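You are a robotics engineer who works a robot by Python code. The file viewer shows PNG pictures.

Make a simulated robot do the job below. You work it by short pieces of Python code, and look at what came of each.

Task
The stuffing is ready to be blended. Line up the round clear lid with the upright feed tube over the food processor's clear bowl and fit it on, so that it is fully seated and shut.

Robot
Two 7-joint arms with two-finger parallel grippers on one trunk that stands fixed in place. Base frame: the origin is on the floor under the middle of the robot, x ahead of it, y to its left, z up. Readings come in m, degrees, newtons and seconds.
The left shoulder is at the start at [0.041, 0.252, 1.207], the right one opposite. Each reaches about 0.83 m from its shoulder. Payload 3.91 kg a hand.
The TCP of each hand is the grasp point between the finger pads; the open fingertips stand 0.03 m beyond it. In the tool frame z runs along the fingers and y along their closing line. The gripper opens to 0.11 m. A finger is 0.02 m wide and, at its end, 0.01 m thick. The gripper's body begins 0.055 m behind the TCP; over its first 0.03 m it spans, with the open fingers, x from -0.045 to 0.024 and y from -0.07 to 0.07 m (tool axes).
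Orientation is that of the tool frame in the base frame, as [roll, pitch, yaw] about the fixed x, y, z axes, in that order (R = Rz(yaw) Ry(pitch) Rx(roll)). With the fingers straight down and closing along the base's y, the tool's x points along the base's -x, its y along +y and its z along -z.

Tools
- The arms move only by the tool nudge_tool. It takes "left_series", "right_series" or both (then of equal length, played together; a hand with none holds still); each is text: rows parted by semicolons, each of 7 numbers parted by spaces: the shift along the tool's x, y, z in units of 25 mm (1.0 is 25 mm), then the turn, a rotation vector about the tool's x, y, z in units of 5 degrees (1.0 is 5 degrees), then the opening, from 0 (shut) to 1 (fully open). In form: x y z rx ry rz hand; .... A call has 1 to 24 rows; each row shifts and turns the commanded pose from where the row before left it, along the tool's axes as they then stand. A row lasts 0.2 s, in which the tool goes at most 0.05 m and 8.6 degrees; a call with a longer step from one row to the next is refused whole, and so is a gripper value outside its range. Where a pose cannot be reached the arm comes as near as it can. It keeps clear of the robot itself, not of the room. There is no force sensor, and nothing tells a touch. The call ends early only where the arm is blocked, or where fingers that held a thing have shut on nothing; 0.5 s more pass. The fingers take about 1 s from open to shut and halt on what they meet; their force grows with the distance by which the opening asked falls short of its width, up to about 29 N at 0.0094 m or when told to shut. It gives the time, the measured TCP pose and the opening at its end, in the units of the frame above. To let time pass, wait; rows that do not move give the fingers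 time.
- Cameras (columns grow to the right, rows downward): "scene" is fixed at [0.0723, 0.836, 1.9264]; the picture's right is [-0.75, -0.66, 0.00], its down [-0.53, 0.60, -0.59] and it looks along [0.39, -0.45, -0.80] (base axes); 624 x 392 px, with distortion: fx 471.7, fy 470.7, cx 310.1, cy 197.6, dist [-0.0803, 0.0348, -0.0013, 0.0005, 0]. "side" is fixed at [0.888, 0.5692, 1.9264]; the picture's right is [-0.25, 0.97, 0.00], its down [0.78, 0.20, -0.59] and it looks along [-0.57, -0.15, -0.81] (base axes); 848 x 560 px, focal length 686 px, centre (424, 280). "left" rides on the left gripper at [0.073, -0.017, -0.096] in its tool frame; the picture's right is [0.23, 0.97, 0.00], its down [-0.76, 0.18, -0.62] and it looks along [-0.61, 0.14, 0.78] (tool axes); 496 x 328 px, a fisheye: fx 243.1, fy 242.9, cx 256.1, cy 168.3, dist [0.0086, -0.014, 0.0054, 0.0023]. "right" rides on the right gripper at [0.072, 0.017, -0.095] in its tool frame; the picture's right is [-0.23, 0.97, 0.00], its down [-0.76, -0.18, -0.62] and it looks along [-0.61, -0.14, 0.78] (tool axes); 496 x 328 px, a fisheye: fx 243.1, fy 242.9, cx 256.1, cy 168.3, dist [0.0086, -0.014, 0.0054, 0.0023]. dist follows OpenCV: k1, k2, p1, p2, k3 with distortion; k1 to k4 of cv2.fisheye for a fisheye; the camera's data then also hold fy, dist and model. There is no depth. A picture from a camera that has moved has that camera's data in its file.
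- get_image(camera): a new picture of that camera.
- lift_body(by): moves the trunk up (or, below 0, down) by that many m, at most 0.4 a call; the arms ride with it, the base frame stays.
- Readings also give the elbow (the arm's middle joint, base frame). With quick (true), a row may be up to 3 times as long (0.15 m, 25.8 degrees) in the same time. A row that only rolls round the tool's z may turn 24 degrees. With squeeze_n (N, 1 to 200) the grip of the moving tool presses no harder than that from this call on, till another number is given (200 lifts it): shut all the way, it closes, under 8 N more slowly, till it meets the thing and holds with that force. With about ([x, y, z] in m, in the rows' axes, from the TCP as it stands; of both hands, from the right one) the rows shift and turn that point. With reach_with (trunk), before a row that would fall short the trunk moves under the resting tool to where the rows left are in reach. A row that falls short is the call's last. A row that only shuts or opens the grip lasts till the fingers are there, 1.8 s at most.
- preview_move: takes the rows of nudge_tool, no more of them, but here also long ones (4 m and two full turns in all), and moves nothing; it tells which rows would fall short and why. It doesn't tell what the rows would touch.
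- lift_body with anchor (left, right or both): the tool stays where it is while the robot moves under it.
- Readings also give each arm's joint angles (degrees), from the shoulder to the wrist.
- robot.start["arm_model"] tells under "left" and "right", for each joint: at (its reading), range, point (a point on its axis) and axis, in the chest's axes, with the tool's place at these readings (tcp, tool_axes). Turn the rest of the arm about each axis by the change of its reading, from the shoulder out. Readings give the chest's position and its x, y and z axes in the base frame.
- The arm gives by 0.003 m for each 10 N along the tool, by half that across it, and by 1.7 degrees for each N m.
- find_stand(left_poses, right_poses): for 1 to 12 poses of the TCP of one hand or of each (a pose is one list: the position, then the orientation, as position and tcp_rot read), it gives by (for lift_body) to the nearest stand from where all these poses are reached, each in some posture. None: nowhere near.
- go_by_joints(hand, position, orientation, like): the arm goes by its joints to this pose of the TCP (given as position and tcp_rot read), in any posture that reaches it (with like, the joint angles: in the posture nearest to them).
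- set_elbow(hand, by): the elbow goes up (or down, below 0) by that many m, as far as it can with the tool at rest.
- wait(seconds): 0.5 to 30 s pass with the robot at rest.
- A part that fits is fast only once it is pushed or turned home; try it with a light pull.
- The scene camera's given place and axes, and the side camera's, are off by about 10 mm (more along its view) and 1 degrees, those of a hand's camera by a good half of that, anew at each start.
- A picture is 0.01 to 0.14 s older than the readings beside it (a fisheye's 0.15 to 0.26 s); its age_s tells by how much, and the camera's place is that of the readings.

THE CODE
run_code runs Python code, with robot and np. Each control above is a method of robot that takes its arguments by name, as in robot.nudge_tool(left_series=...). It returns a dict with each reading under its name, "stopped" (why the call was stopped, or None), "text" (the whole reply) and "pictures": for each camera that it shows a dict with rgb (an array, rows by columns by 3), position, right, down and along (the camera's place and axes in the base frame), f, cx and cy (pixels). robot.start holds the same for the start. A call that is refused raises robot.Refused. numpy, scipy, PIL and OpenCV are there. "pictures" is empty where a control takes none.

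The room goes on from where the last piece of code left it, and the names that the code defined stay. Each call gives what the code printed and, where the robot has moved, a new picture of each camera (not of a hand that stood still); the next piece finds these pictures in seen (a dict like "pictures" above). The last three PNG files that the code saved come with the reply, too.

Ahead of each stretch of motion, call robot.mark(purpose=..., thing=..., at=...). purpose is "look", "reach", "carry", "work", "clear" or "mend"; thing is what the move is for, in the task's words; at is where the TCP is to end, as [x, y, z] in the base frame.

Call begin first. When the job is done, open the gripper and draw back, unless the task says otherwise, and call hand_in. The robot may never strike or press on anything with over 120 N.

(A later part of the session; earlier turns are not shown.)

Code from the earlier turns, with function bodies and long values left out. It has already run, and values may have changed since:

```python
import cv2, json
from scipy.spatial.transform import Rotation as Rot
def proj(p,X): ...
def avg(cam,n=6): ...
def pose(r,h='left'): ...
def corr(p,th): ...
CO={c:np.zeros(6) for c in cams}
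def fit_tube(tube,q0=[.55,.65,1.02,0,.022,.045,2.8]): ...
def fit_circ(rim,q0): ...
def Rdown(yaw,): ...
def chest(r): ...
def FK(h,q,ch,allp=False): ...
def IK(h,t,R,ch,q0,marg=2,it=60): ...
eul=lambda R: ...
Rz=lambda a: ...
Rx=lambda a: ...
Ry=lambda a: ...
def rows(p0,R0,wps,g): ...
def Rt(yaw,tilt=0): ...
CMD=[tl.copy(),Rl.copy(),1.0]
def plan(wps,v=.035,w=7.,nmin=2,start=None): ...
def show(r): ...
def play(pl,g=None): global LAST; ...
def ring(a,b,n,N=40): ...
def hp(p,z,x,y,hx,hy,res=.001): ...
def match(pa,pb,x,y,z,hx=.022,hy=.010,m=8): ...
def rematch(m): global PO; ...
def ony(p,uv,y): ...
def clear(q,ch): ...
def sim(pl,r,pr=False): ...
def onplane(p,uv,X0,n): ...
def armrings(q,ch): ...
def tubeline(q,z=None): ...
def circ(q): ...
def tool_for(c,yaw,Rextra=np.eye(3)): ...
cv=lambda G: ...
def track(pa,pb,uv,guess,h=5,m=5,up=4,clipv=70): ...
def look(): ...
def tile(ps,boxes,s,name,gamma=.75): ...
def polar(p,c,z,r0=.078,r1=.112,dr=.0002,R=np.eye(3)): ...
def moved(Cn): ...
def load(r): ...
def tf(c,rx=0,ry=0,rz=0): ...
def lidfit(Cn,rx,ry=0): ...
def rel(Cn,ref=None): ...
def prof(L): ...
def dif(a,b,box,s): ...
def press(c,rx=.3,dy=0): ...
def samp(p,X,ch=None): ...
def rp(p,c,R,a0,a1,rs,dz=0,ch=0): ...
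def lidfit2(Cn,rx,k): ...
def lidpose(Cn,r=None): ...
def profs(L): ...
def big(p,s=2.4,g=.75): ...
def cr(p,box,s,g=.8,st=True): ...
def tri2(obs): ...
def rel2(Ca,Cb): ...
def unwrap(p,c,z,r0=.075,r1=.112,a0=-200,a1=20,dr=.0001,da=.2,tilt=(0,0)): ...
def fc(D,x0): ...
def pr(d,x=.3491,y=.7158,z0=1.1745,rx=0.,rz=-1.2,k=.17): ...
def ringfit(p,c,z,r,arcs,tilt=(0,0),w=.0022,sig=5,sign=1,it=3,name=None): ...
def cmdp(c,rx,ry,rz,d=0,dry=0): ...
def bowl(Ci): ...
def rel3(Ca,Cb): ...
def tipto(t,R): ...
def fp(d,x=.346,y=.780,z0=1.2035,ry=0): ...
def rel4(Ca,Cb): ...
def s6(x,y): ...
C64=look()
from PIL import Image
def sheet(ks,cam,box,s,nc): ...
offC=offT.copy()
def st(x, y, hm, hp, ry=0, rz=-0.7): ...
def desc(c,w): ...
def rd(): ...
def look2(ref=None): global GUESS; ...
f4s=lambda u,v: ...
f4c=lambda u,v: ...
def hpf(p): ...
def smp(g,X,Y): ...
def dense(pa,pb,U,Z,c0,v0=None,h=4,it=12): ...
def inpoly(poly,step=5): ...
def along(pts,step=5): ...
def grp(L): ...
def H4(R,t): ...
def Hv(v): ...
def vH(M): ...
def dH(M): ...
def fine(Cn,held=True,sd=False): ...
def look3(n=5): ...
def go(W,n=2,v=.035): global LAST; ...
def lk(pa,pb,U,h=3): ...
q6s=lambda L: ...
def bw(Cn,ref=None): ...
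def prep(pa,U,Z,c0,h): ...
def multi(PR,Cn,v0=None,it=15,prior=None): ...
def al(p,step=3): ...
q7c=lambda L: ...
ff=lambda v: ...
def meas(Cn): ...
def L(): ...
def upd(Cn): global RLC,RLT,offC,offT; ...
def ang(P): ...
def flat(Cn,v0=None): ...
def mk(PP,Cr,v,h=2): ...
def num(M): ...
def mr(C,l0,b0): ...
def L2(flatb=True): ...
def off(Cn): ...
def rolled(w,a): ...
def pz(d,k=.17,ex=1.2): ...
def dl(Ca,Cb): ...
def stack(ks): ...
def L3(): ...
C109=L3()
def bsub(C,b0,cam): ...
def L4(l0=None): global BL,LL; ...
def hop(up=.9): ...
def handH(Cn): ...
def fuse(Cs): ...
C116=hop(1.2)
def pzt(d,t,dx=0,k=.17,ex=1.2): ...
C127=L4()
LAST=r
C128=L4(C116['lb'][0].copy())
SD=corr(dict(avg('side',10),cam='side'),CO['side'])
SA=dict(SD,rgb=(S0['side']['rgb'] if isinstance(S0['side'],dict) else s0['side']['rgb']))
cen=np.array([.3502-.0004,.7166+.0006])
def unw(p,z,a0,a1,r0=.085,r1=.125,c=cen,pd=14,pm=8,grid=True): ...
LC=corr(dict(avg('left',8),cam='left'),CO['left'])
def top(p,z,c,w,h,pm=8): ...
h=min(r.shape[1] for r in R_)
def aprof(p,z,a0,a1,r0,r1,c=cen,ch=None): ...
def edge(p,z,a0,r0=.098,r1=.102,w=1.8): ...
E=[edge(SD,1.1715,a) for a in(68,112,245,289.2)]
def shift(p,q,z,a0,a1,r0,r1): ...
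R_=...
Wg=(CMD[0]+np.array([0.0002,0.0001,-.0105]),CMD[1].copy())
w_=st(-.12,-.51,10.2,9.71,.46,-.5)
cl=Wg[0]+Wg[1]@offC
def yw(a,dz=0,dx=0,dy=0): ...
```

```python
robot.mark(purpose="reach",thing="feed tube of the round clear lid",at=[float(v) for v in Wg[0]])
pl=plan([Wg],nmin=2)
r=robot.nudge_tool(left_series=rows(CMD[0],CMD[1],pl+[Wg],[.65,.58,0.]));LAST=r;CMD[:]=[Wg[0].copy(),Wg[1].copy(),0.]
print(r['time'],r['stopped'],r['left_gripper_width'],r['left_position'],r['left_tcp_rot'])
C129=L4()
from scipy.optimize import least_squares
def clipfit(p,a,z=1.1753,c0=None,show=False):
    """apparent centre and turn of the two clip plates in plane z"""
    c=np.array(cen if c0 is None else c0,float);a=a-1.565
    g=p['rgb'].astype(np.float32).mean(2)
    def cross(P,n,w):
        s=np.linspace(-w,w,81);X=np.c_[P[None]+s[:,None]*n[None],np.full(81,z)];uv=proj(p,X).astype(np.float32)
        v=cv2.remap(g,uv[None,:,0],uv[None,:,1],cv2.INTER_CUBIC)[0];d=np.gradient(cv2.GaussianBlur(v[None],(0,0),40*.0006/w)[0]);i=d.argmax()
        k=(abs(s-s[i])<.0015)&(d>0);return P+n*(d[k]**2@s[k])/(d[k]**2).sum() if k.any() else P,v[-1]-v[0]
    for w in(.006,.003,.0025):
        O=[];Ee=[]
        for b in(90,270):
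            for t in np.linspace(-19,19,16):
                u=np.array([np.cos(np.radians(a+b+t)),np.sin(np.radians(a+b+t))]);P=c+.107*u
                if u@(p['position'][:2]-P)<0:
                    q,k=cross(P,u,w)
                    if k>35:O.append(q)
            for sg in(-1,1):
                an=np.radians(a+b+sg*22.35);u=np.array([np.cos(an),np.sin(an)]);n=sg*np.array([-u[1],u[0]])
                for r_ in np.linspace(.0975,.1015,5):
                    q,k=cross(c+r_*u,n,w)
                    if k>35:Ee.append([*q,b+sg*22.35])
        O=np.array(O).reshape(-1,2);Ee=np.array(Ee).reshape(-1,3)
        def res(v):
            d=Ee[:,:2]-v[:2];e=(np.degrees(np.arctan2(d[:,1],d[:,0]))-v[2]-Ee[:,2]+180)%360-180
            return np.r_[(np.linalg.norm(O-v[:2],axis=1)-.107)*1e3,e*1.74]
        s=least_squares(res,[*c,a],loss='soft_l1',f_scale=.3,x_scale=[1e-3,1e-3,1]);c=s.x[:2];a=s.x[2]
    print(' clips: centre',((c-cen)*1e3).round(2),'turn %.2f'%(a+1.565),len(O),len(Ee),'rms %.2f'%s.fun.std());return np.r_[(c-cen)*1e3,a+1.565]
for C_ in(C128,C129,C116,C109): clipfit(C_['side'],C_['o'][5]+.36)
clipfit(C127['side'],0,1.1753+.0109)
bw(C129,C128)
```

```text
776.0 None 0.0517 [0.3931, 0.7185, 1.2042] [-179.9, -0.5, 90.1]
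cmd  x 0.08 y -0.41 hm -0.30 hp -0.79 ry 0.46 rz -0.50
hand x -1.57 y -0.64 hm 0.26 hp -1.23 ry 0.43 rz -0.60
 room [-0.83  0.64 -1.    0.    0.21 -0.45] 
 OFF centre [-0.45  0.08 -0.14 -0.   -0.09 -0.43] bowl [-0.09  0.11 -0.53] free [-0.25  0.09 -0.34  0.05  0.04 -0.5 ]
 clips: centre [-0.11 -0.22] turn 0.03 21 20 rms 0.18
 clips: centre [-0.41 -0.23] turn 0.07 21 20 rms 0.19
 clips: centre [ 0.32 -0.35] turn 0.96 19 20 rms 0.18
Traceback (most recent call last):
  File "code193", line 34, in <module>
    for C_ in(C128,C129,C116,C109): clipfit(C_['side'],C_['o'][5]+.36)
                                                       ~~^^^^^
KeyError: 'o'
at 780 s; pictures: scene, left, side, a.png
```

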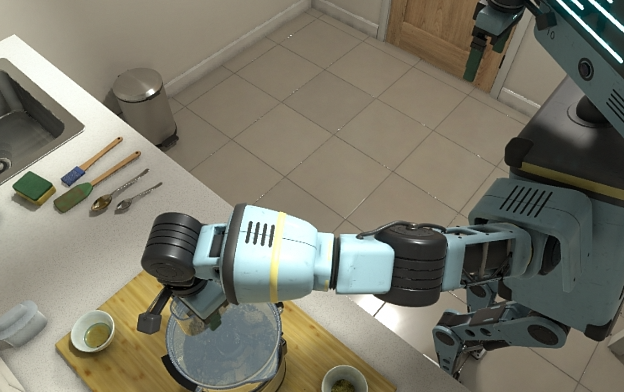

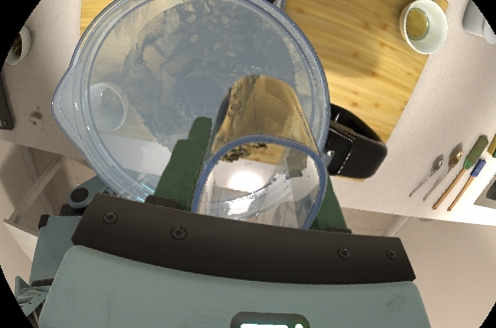

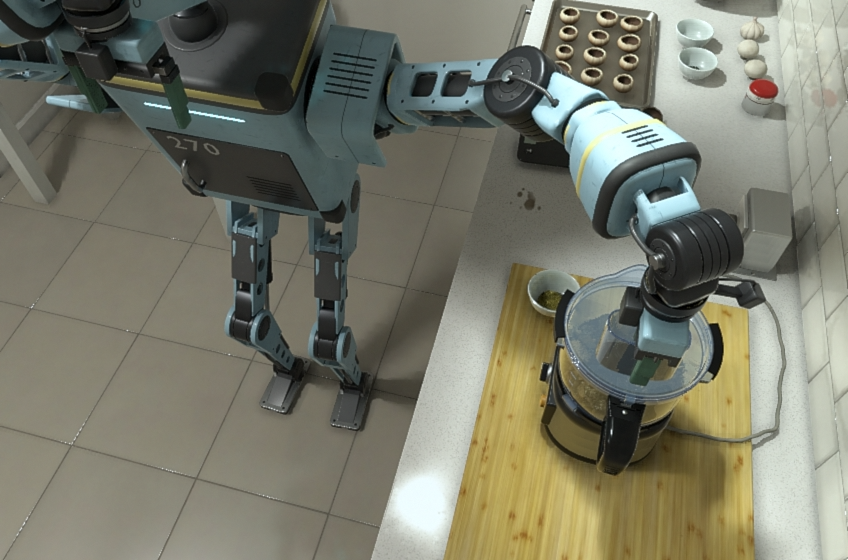

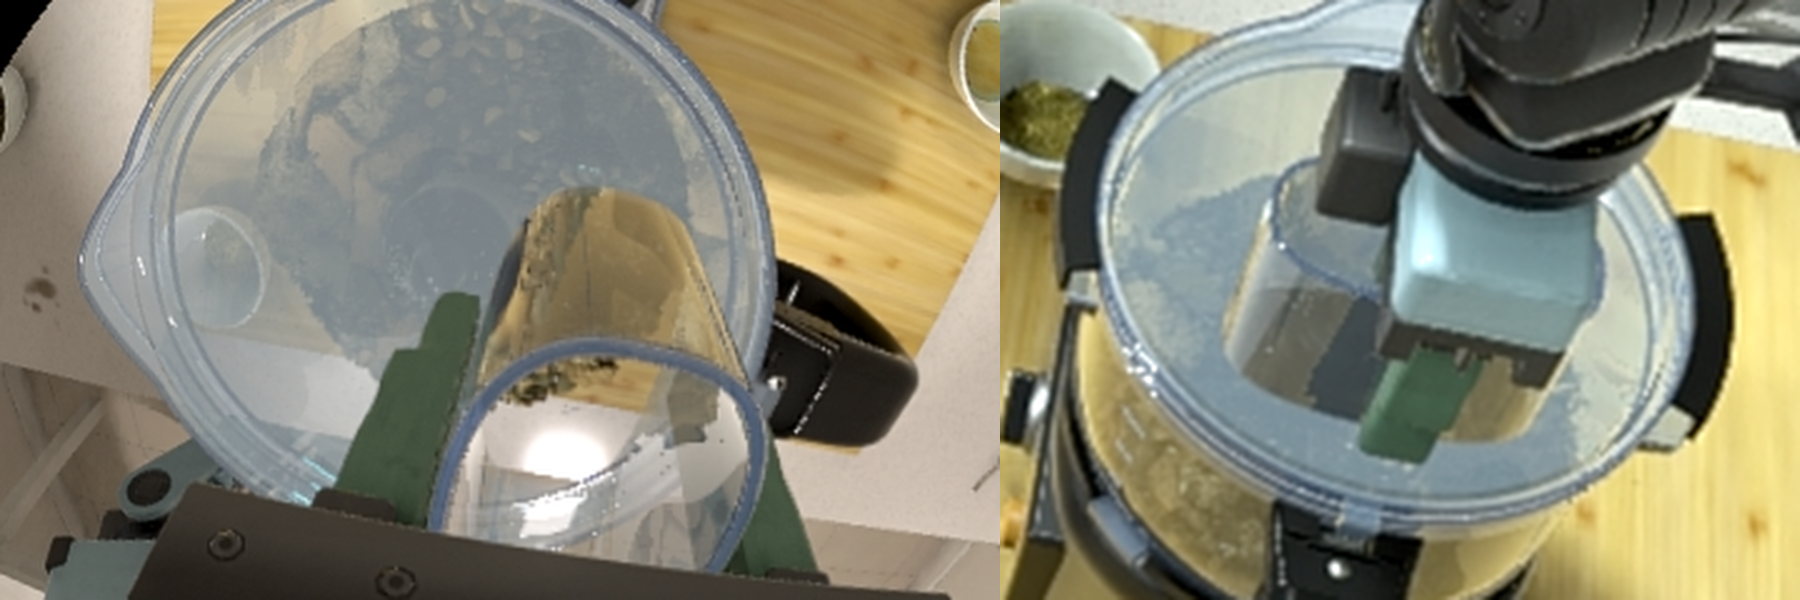

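```python
def L5(a,dz=0):
    G={c:dict(avg(c,3),cam=c) for c in('left','side','scene')};Cn=cv(G);t,R=pose(LAST)
    c=t+R@Wg[1].T@(cl-Wg[0]);cc=CMD[0]+CMD[1]@Wg[1].T@(cl-Wg[0]);Rr=R@CMD[1].T
    print(' cmd centre',((cc-cl)*1e3).round(2),'hand',((c-cl)*1e3).round(2),'rot err',np.degrees(Rot.from_matrix(Rr).as_rotvec()).round(2))
    Cn['cf']=clipfit(Cn['side'],a,1.1753+dz*1e-3);bw(Cn,C128)
    print(' screw turn',shift(SD,Cn['side'],1.160,-6,2,.110,.116))
    Image.fromarray(np.hstack([cr(Cn['left'],(20,0,420,240),2.5),cr(Cn['side'],(530,250,740,450),3)])).save('a.png');return Cn
DX,DY=.3,-.1
W=[yw(0,1.0,DX,DY),yw(11,1.0,DX,DY),yw(11,-2.5,DX,DY)]
robot.mark(purpose="work",thing="round clear lid",at=[float(v) for v in W[-1][0]])
go(W,2)
C130=L5(11)
```

```text
782.1 None 0.0517 [0.0213, -0.0002, 1.2137] 
 cmd centre [ 0.3 -0.1 -2.5] hand [-1.98  0.02 -0.08] rot err [ 0.21  0.12 -0.2 ]
 clips: centre [ 0.82 -1.07] turn 10.99 18 20 rms 0.34
 side px {'handle': [-0.01, 0.03], 'hend': [-0.03, 0.06], 'ledge-': [4.35, 1.67], 'ledge+': [0.06, 0.07], 'lock': [-0.06, -0.11], 'base': [0.0, 0.0], 'fixed': [-0.01, 0.02]}
 screw turn (np.float64(0.02), 1.0)
at 786 s; pictures: scene, left, side, a.png
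```

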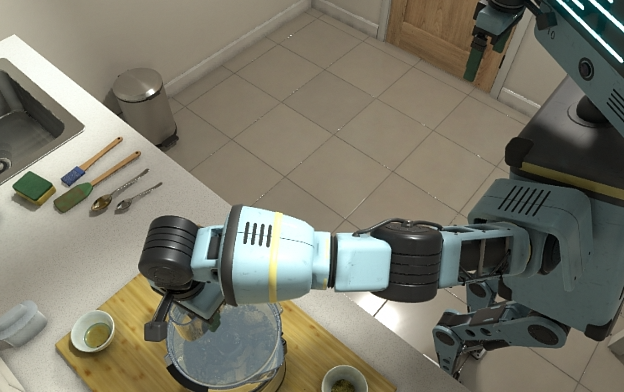

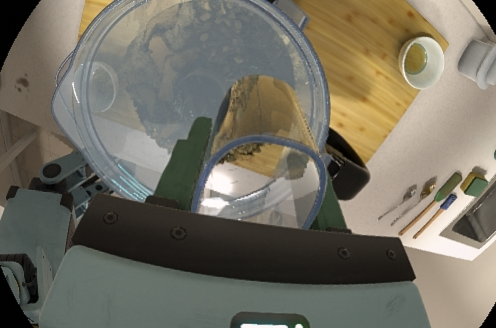

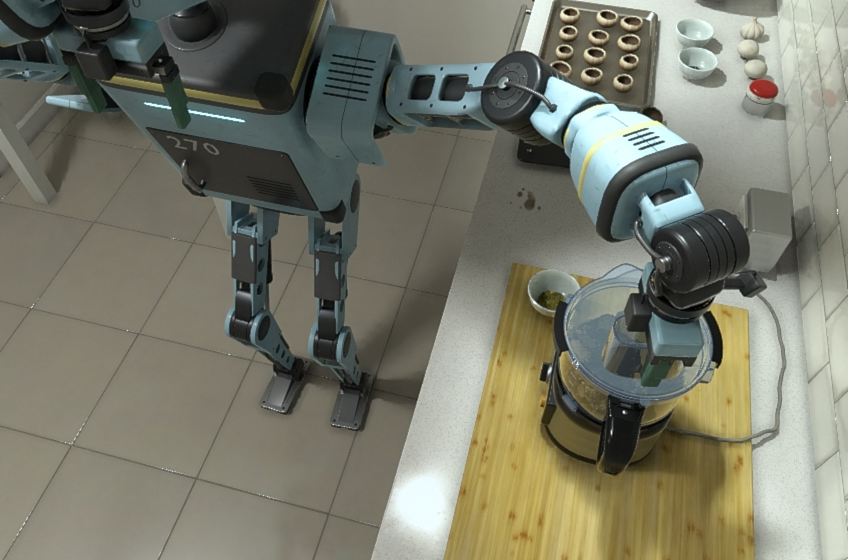

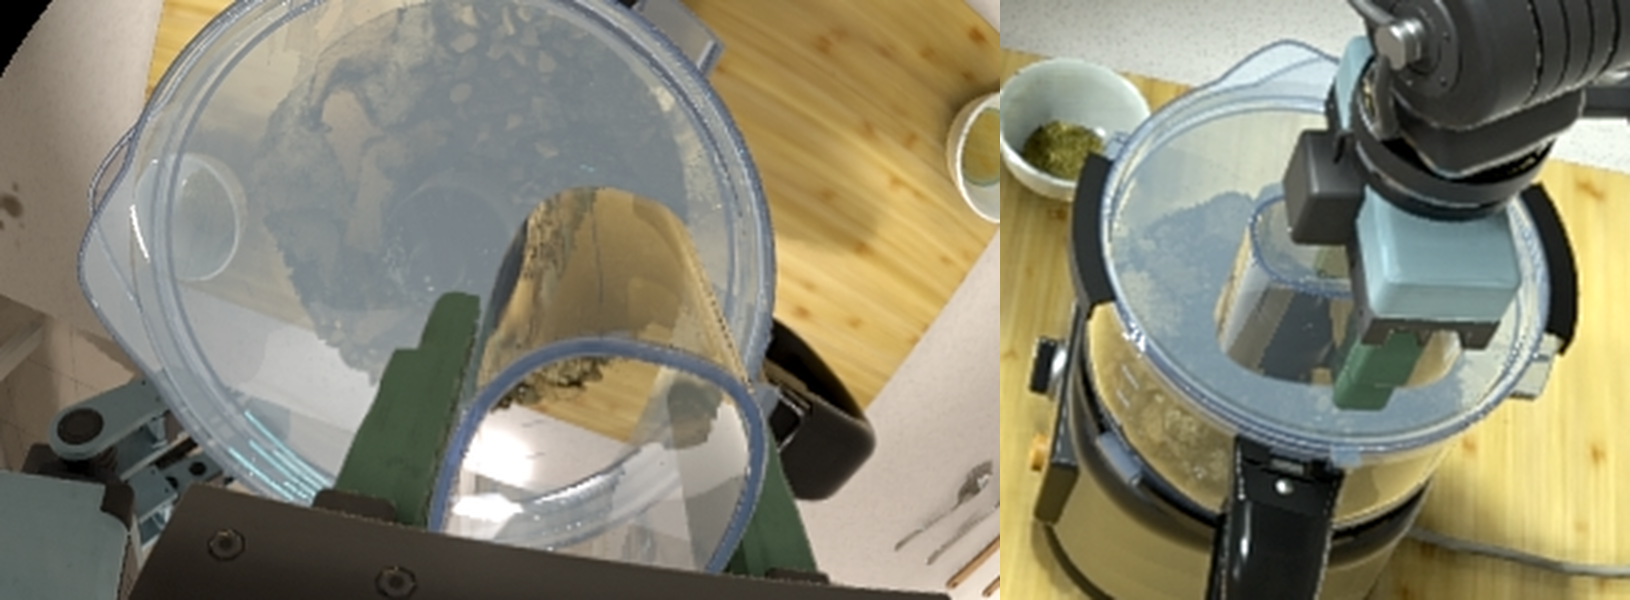

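```python
DX,DY=.2,.5
W=[yw(11,1.2,DX,DY),yw(22,1.2,DX,DY),yw(22,-2.5,DX,DY+.3)]
robot.mark(purpose="work",thing="round clear lid",at=[float(v) for v in W[-1][0]])
go(W,2)
C131=L5(22)
```

```text
788.1 None 0.0517 [0.022, 0.0005, 1.2131] 
 cmd centre [ 0.2  0.8 -2.5] hand [-0.56  2.89  0.31] rot err [-0.73  0.01 -0.1 ]
 clips: centre [ 1.04 -0.5 ] turn 21.11 12 10 rms 0.24
 side px {'handle': [-0.11, 0.04], 'hend': [-0.08, -0.01], 'ledge-': [5.44, 1.42], 'ledge+': [0.15, 0.02], 'lock': [-0.06, -0.01], 'base': [-0.01, 0.01], 'fixed': [-0.04, 0.17]}
 screw turn (np.float64(0.0), 0.999)
at 790 s; pictures: scene, left, side, a.png
```

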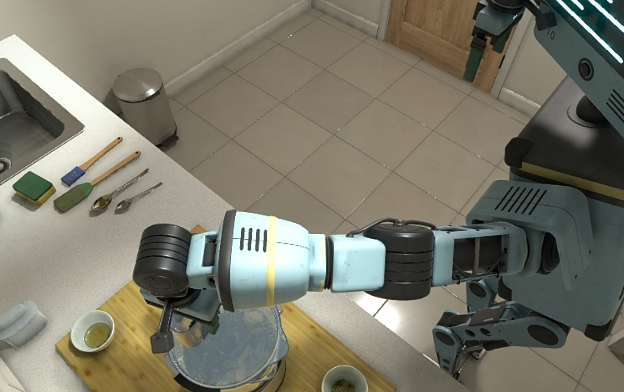

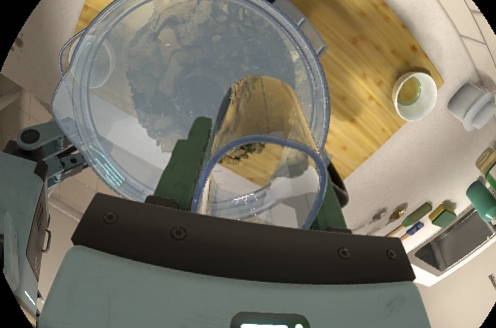

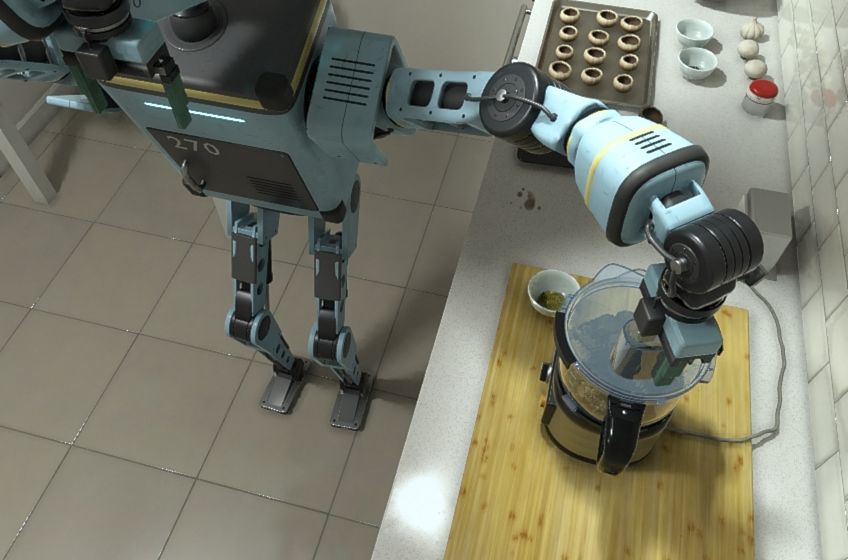

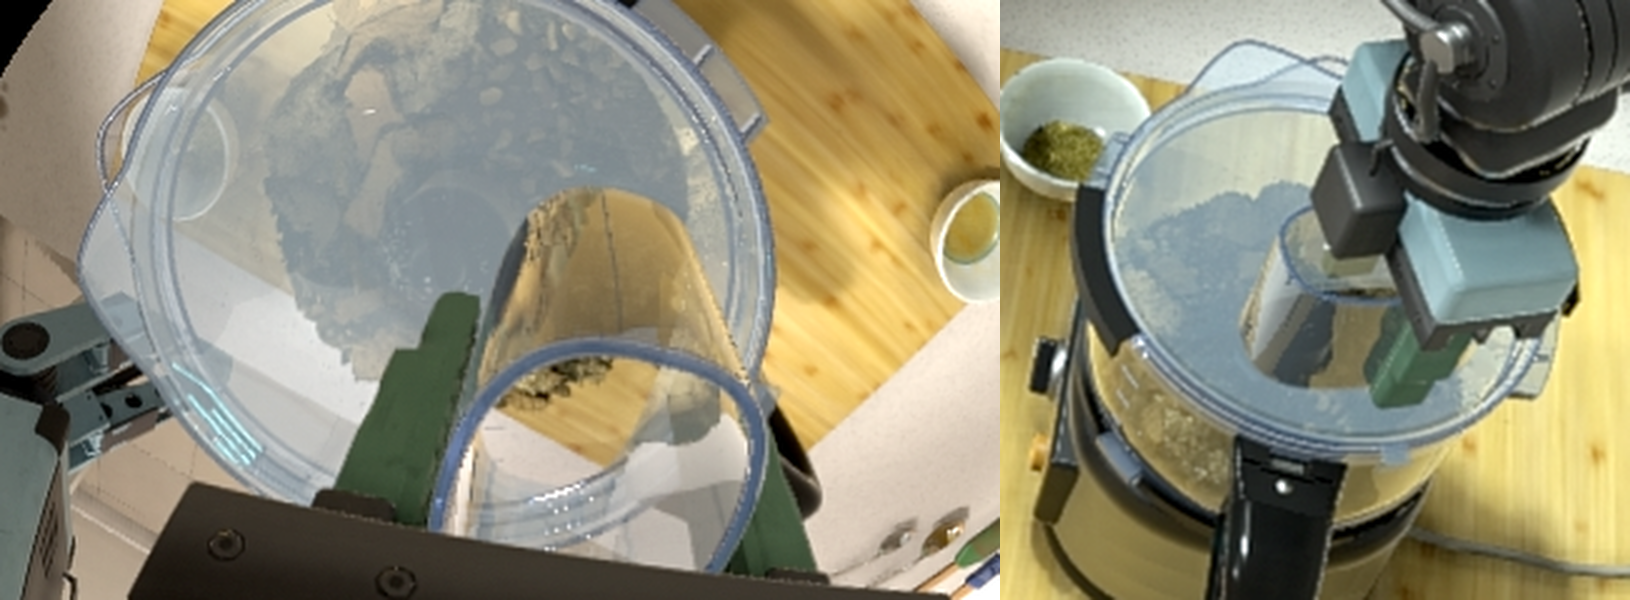

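```python
DX,DY=.2,.2
W=[yw(22,1.2,DX,DY),yw(34,1.2,DX,DY),yw(34,-2.8,DX,DY+.2)]
robot.mark(purpose="work",thing="round clear lid",at=[float(v) for v in W[-1][0]])
go(W,2)
C132=L5(34)
```

```text
791.5 None 0.0517 [0.0219, 0.0, 1.2131] 
 cmd centre [ 0.2  0.4 -2.8] hand [0.3  1.61 1.24] rot err [-0.19 -0.03  0.2 ]
 clips: centre [15.06  4.42] turn 26.08 2 15 rms 0.65
 side px {'handle': [-0.08, 0.06], 'hend': [-0.08, 0.04], 'ledge-': [3.88, 0.4], 'ledge+': [0.1, 0.08], 'lock': [-0.15, -0.17], 'base': [-0.01, -0.0], 'fixed': [-0.03, 0.24]}
 screw turn (np.float64(0.0), 0.999)
at 792 s; pictures: scene, left, side, a.png
```

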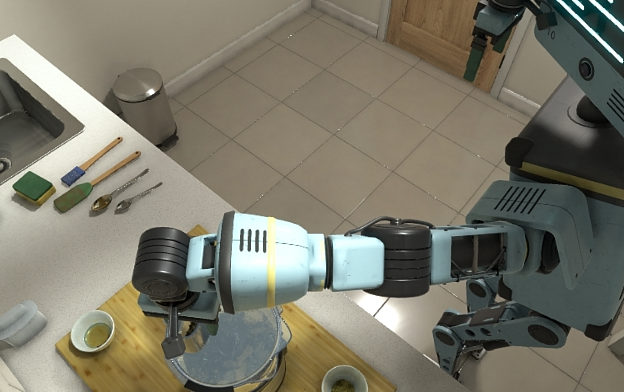

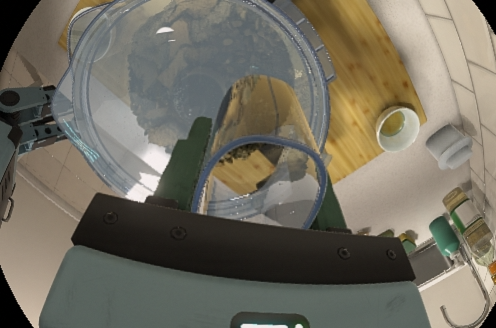

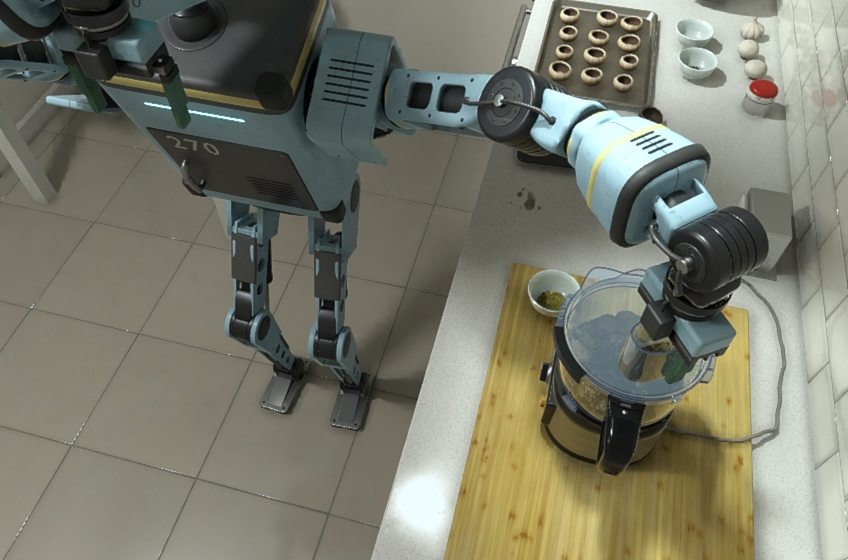

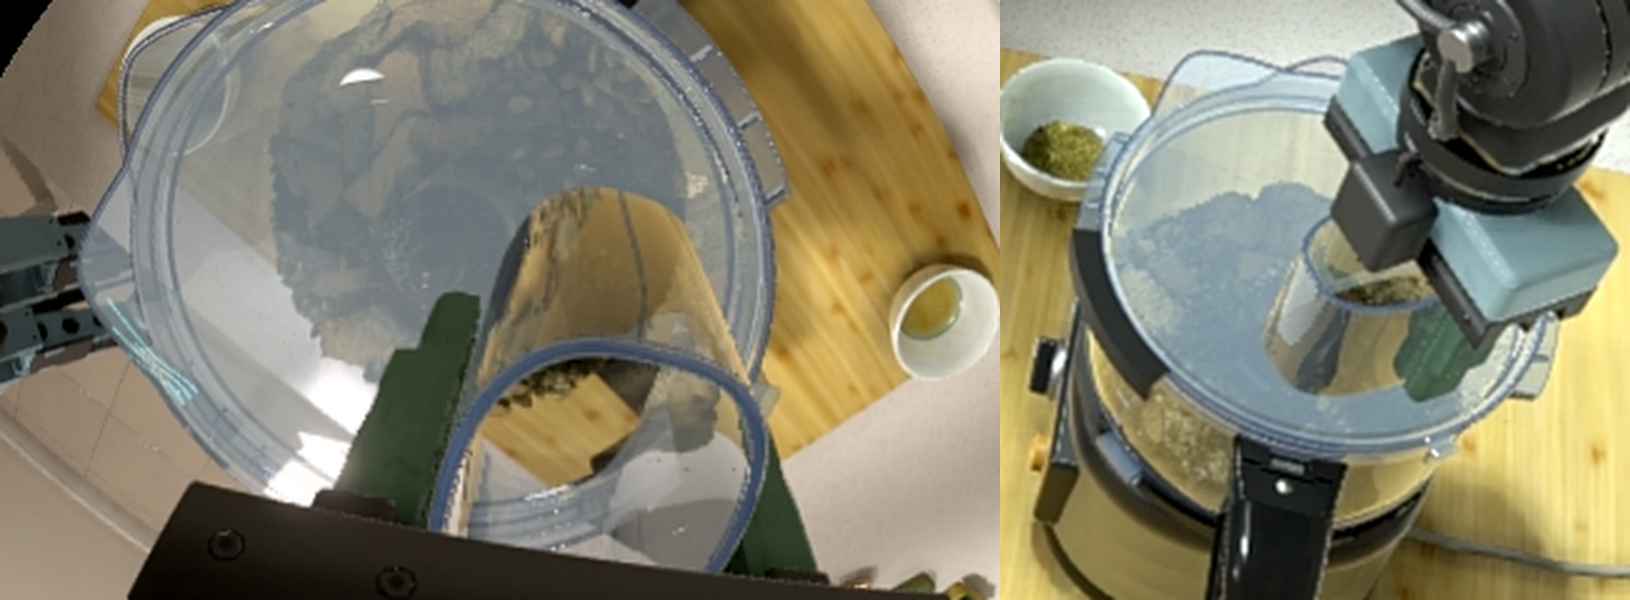

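```python
DX,DY=.2,0.
W=[yw(34,1.2,DX,DY),yw(49.5,1.2,DX,DY),yw(49.5,-6.5,DX,DY)]
robot.mark(purpose="work",thing="round clear lid",at=[float(v) for v in W[-1][0]])
go(W,2)
def rimshift(p,ref=SD,angs=((188,200),(200,212),(345,355),(10,22),(22,34),(255,285))):
    out=[]
    for a0,a1 in angs:
        def pr_(q,r0,r1):
            r=np.arange(r0,r1,.00005);Aa,Rr_=np.meshgrid(np.radians(np.linspace(a0,a1,25)),r)
            uv=proj(q,np.stack([cen[0]+Rr_*np.cos(Aa),cen[1]+Rr_*np.sin(Aa),Aa*0+1.175],-1).reshape(-1,3)).reshape(*Aa.shape,2).astype(np.float32)
            return cv2.remap(q['rgb'].astype(np.float32).mean(2),uv[...,0],uv[...,1],cv2.INTER_CUBIC).mean(1)
        cc=cv2.matchTemplate(pr_(p,.074,.104)[None],pr_(ref,.080,.098)[None],cv2.TM_CCOEFF_NORMED)[0];out.append(((a0+a1)//2,round(cc.argmax()*.05-6,2),round(float(cc.max()),2)))
    print(' rim',[(a,float(b),c) for a,b,c in out])
def L6():
    G={c:dict(avg(c,3),cam=c) for c in('left','side','scene')};Cn=cv(G);t,R=pose(LAST)
    c=t+R@Wg[1].T@(cl-Wg[0]);cc=CMD[0]+CMD[1]@Wg[1].T@(cl-Wg[0]);Rr=R@CMD[1].T
    print(' cmd centre',((cc-cl)*1e3).round(2),'hand',((c-cl)*1e3).round(2),'rot err',np.degrees(Rot.from_matrix(Rr).as_rotvec()).round(2))
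    bw(Cn,C128);print(' screw turn',shift(SD,Cn['side'],1.160,-6,2,.110,.116));rimshift(Cn['side'])
    Image.fromarray(np.hstack([cr(Cn['left'],(20,0,420,240),2.5),cr(Cn['side'],(530,260,740,410),4)])).save('a.png');return Cn
C133=L6();rimshift(C132['side'])
```

```text
794.0 None 0.0517 [0.0211, -0.0005, 1.2137] 
 cmd centre [ 0.2  0.  -6.5] hand [-0.07  0.96 -2.74] rot err [-0.1  -0.14 -0.  ]
 side px {'handle': [0.37, 0.67], 'hend': [0.65, 0.49], 'ledge-': [6.54, 0.11], 'ledge+': [0.11, 0.06], 'lock': [-0.88, -0.73], 'base': [-0.01, -0.0], 'fixed': [-0.03, 0.24]}
 screw turn (np.float64(0.22), 0.997)
 rim [(194, -5.7, 0.32), (206, -4.25, 0.83), (350, 3.85, 0.99), (16, 3.25, 0.7), (28, 2.55, 0.89), (270, -0.35, 0.9)]
 rim [(194, -2.35, 0.48), (206, -6.0, 0.61), (350, 1.35, 0.95), (16, 1.1, 0.62), (28, 0.75, 0.95), (270, 0.2, 0.94)]
at 794 s; pictures: scene, left, side, a.png
```

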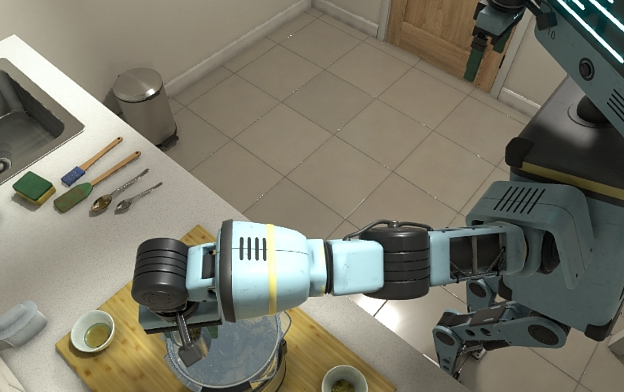

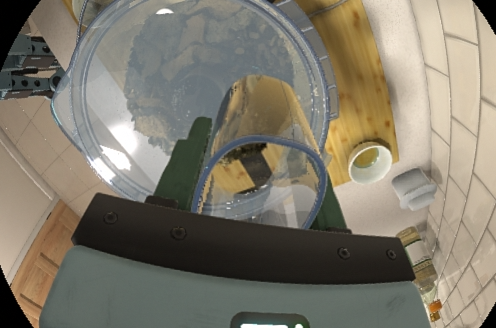

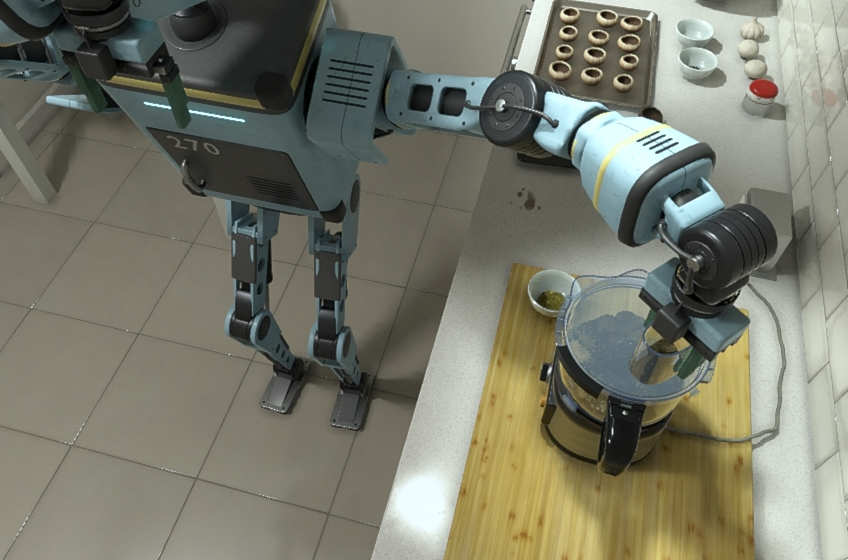

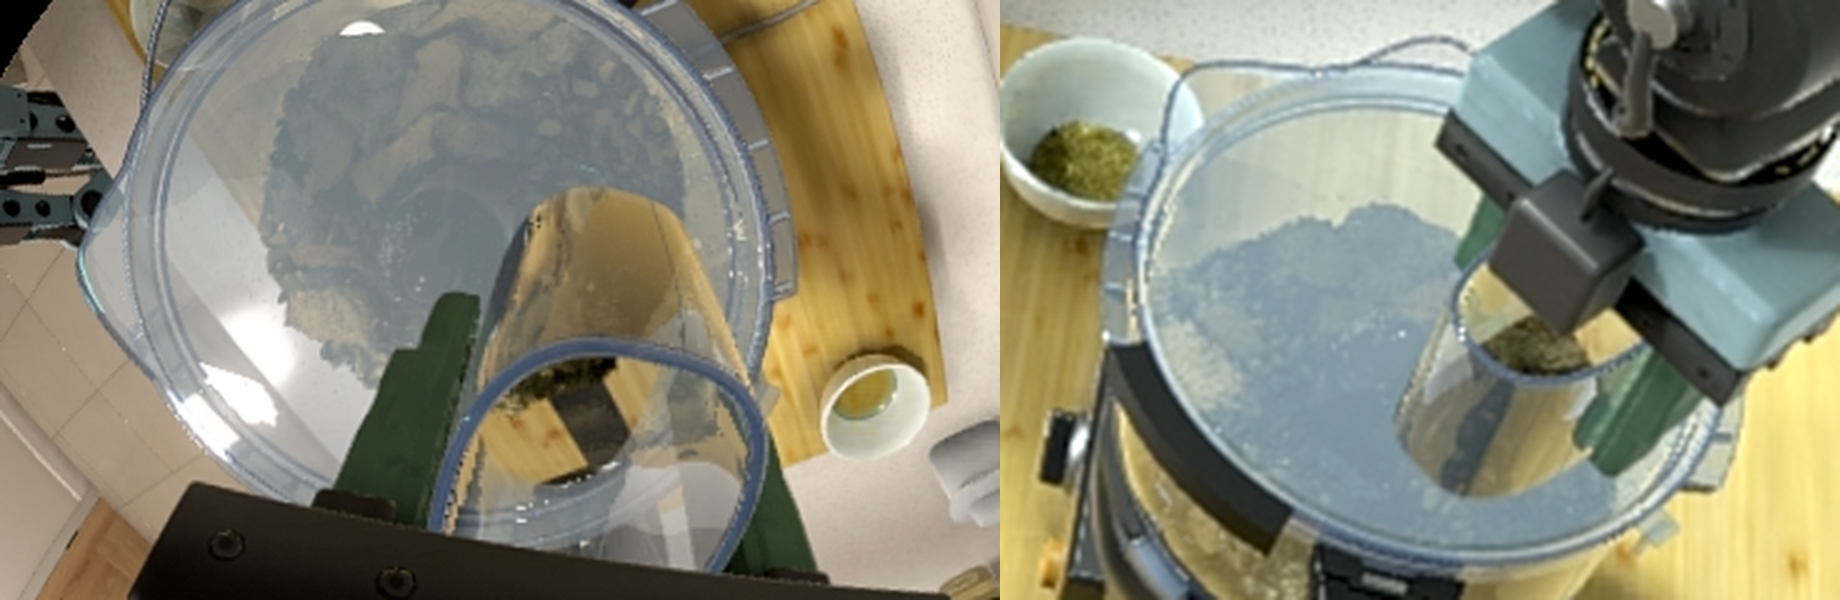

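```python
DX,DY=-.5,0.
W=[yw(49.5,-17,DX+.08*12,DY+.26*12)]
robot.mark(purpose="work",thing="round clear lid",at=[float(v) for v in W[-1][0]])
go(W,4)
C134=L6()
```

```text
795.4 None 0.0517 [0.0212, -0.0021, 1.2148] 
 cmd centre [  0.46   3.12 -17.  ] hand [-1.77  0.46 -4.24] rot err [-0.1  -0.14 -0.  ]
 side px {'handle': [0.36, 0.68], 'hend': [0.65, 0.48], 'ledge-': [6.26, 0.19], 'ledge+': [0.09, 0.13], 'lock': [-0.94, -0.76], 'base': [-0.01, 0.0], 'fixed': [-0.04, 0.2]}
 screw turn (np.float64(0.22), 0.997)
 rim [(194, -5.7, 0.31), (206, -4.55, 0.81), (350, 4.15, 0.99), (16, 3.25, 0.71), (28, 2.4, 0.91), (270, -0.2, 0.91)]
at 797 s; pictures: scene, side, a.png
```

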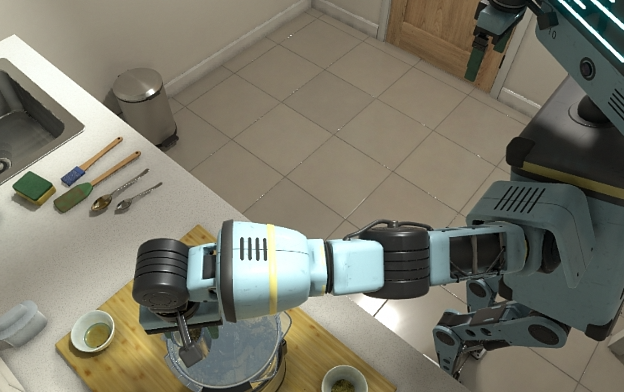

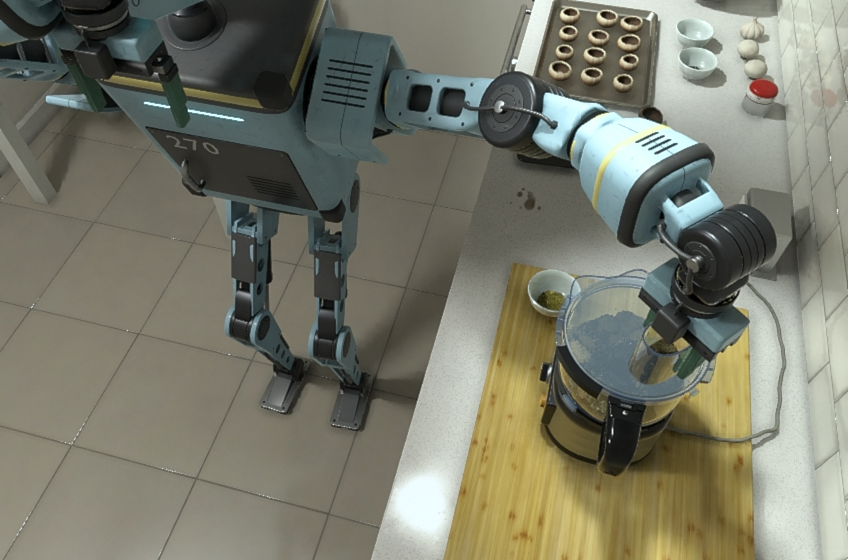

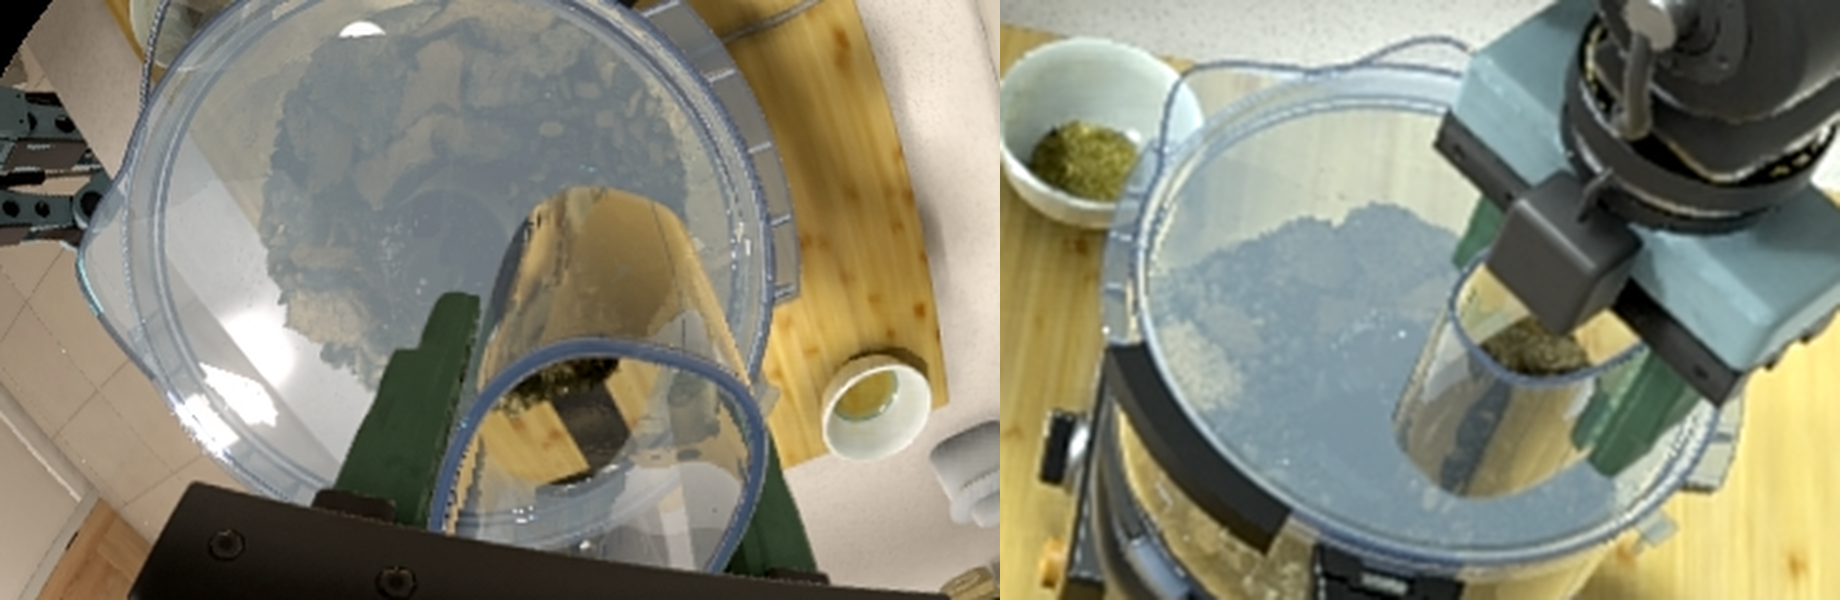

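```python
DX,DY=-.4,0.
W=[yw(49.5,-2.8,DX,DY)]
robot.mark(purpose="work",thing="round clear lid",at=[float(v) for v in W[-1][0]])
go(W,4)
C135=L6()
```

```text
798.0 None 0.0517 [0.0223, 0.0008, 1.2131] 
 cmd centre [-0.4  0.  -2.8] hand [-1.56  0.98 -3.79] rot err [-0.25 -0.01 -0.2 ]
 side px {'handle': [0.84, 0.97], 'hend': [0.62, 0.69], 'ledge-': [6.58, 0.12], 'ledge+': [0.43, 0.48], 'lock': [-0.85, -0.82], 'base': [-0.01, 0.01], 'fixed': [-0.05, 0.26]}
 screw turn (np.float64(0.44), 0.995)
 rim [(194, -5.8, 0.32), (206, -4.55, 0.82), (350, 4.1, 0.99), (16, 3.55, 0.69), (28, 2.8, 0.91), (270, -0.55, 0.9)]
at 802 s; pictures: scene, side, a.png
```

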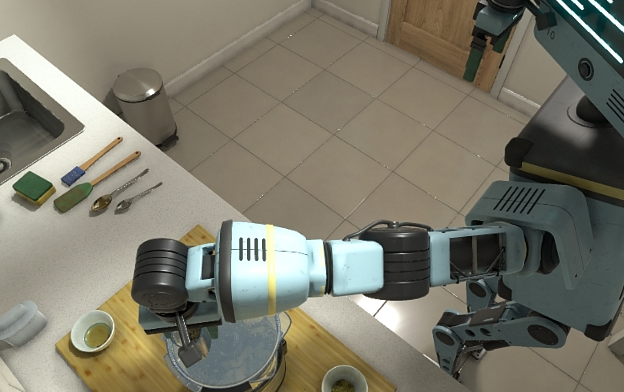

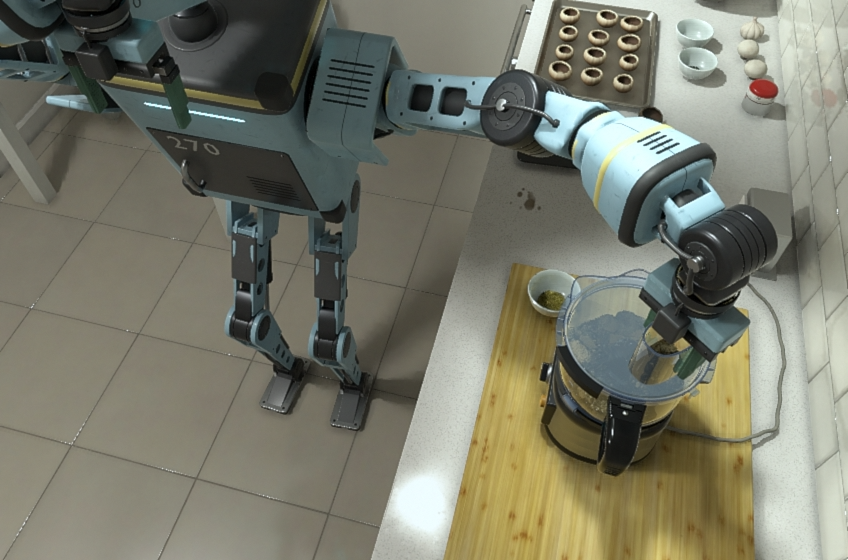

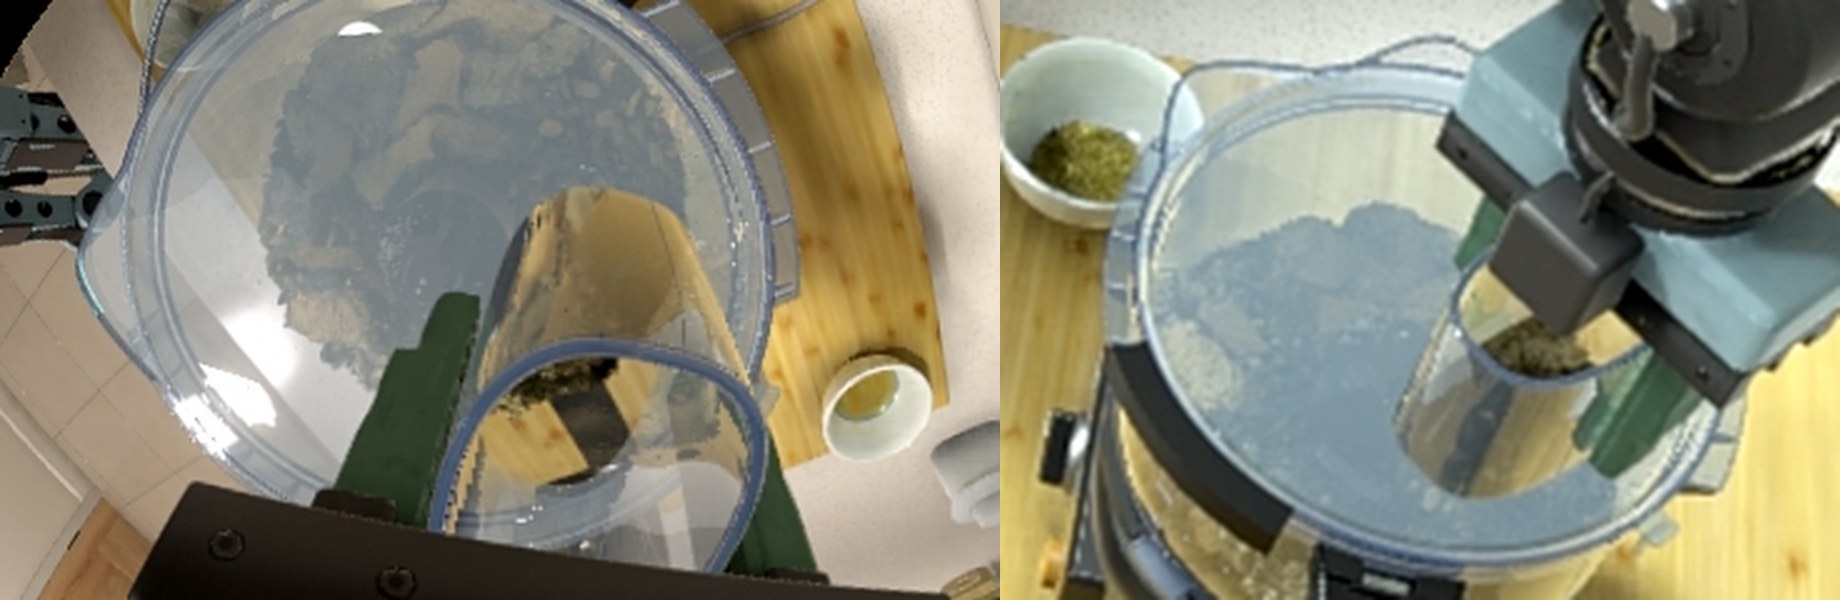

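```python
DX,DY=-.7,-.4
W=[yw(49.5,.3,DX,DY)]
robot.mark(purpose="work",thing="round clear lid",at=[float(v) for v in W[-1][0]])
go(W,3)
C136=L6()
```

```text
804.0 None 0.0517 [0.0224, 0.0008, 1.2134] 
 cmd centre [-0.7 -0.4  0.3] hand [-1.73  1.83  0.12] rot err [ 0.02  0.15 -0.  ]
 side px {'handle': [0.48, 0.56], 'hend': [0.75, 0.3], 'ledge-': [7.04, -1.4], 'ledge+': [0.34, 0.1], 'lock': [-0.59, -0.54], 'base': [0.01, 0.01], 'fixed': [-0.03, 0.16]}
 screw turn (np.float64(0.26), 0.995)
 rim [(194, -5.4, 0.3), (206, -1.25, 0.97), (350, 0.85, 0.97), (16, 1.0, 0.65), (28, 1.05, 0.97), (270, -0.85, 0.89)]
at 805 s; pictures: scene, left, side, a.png
```

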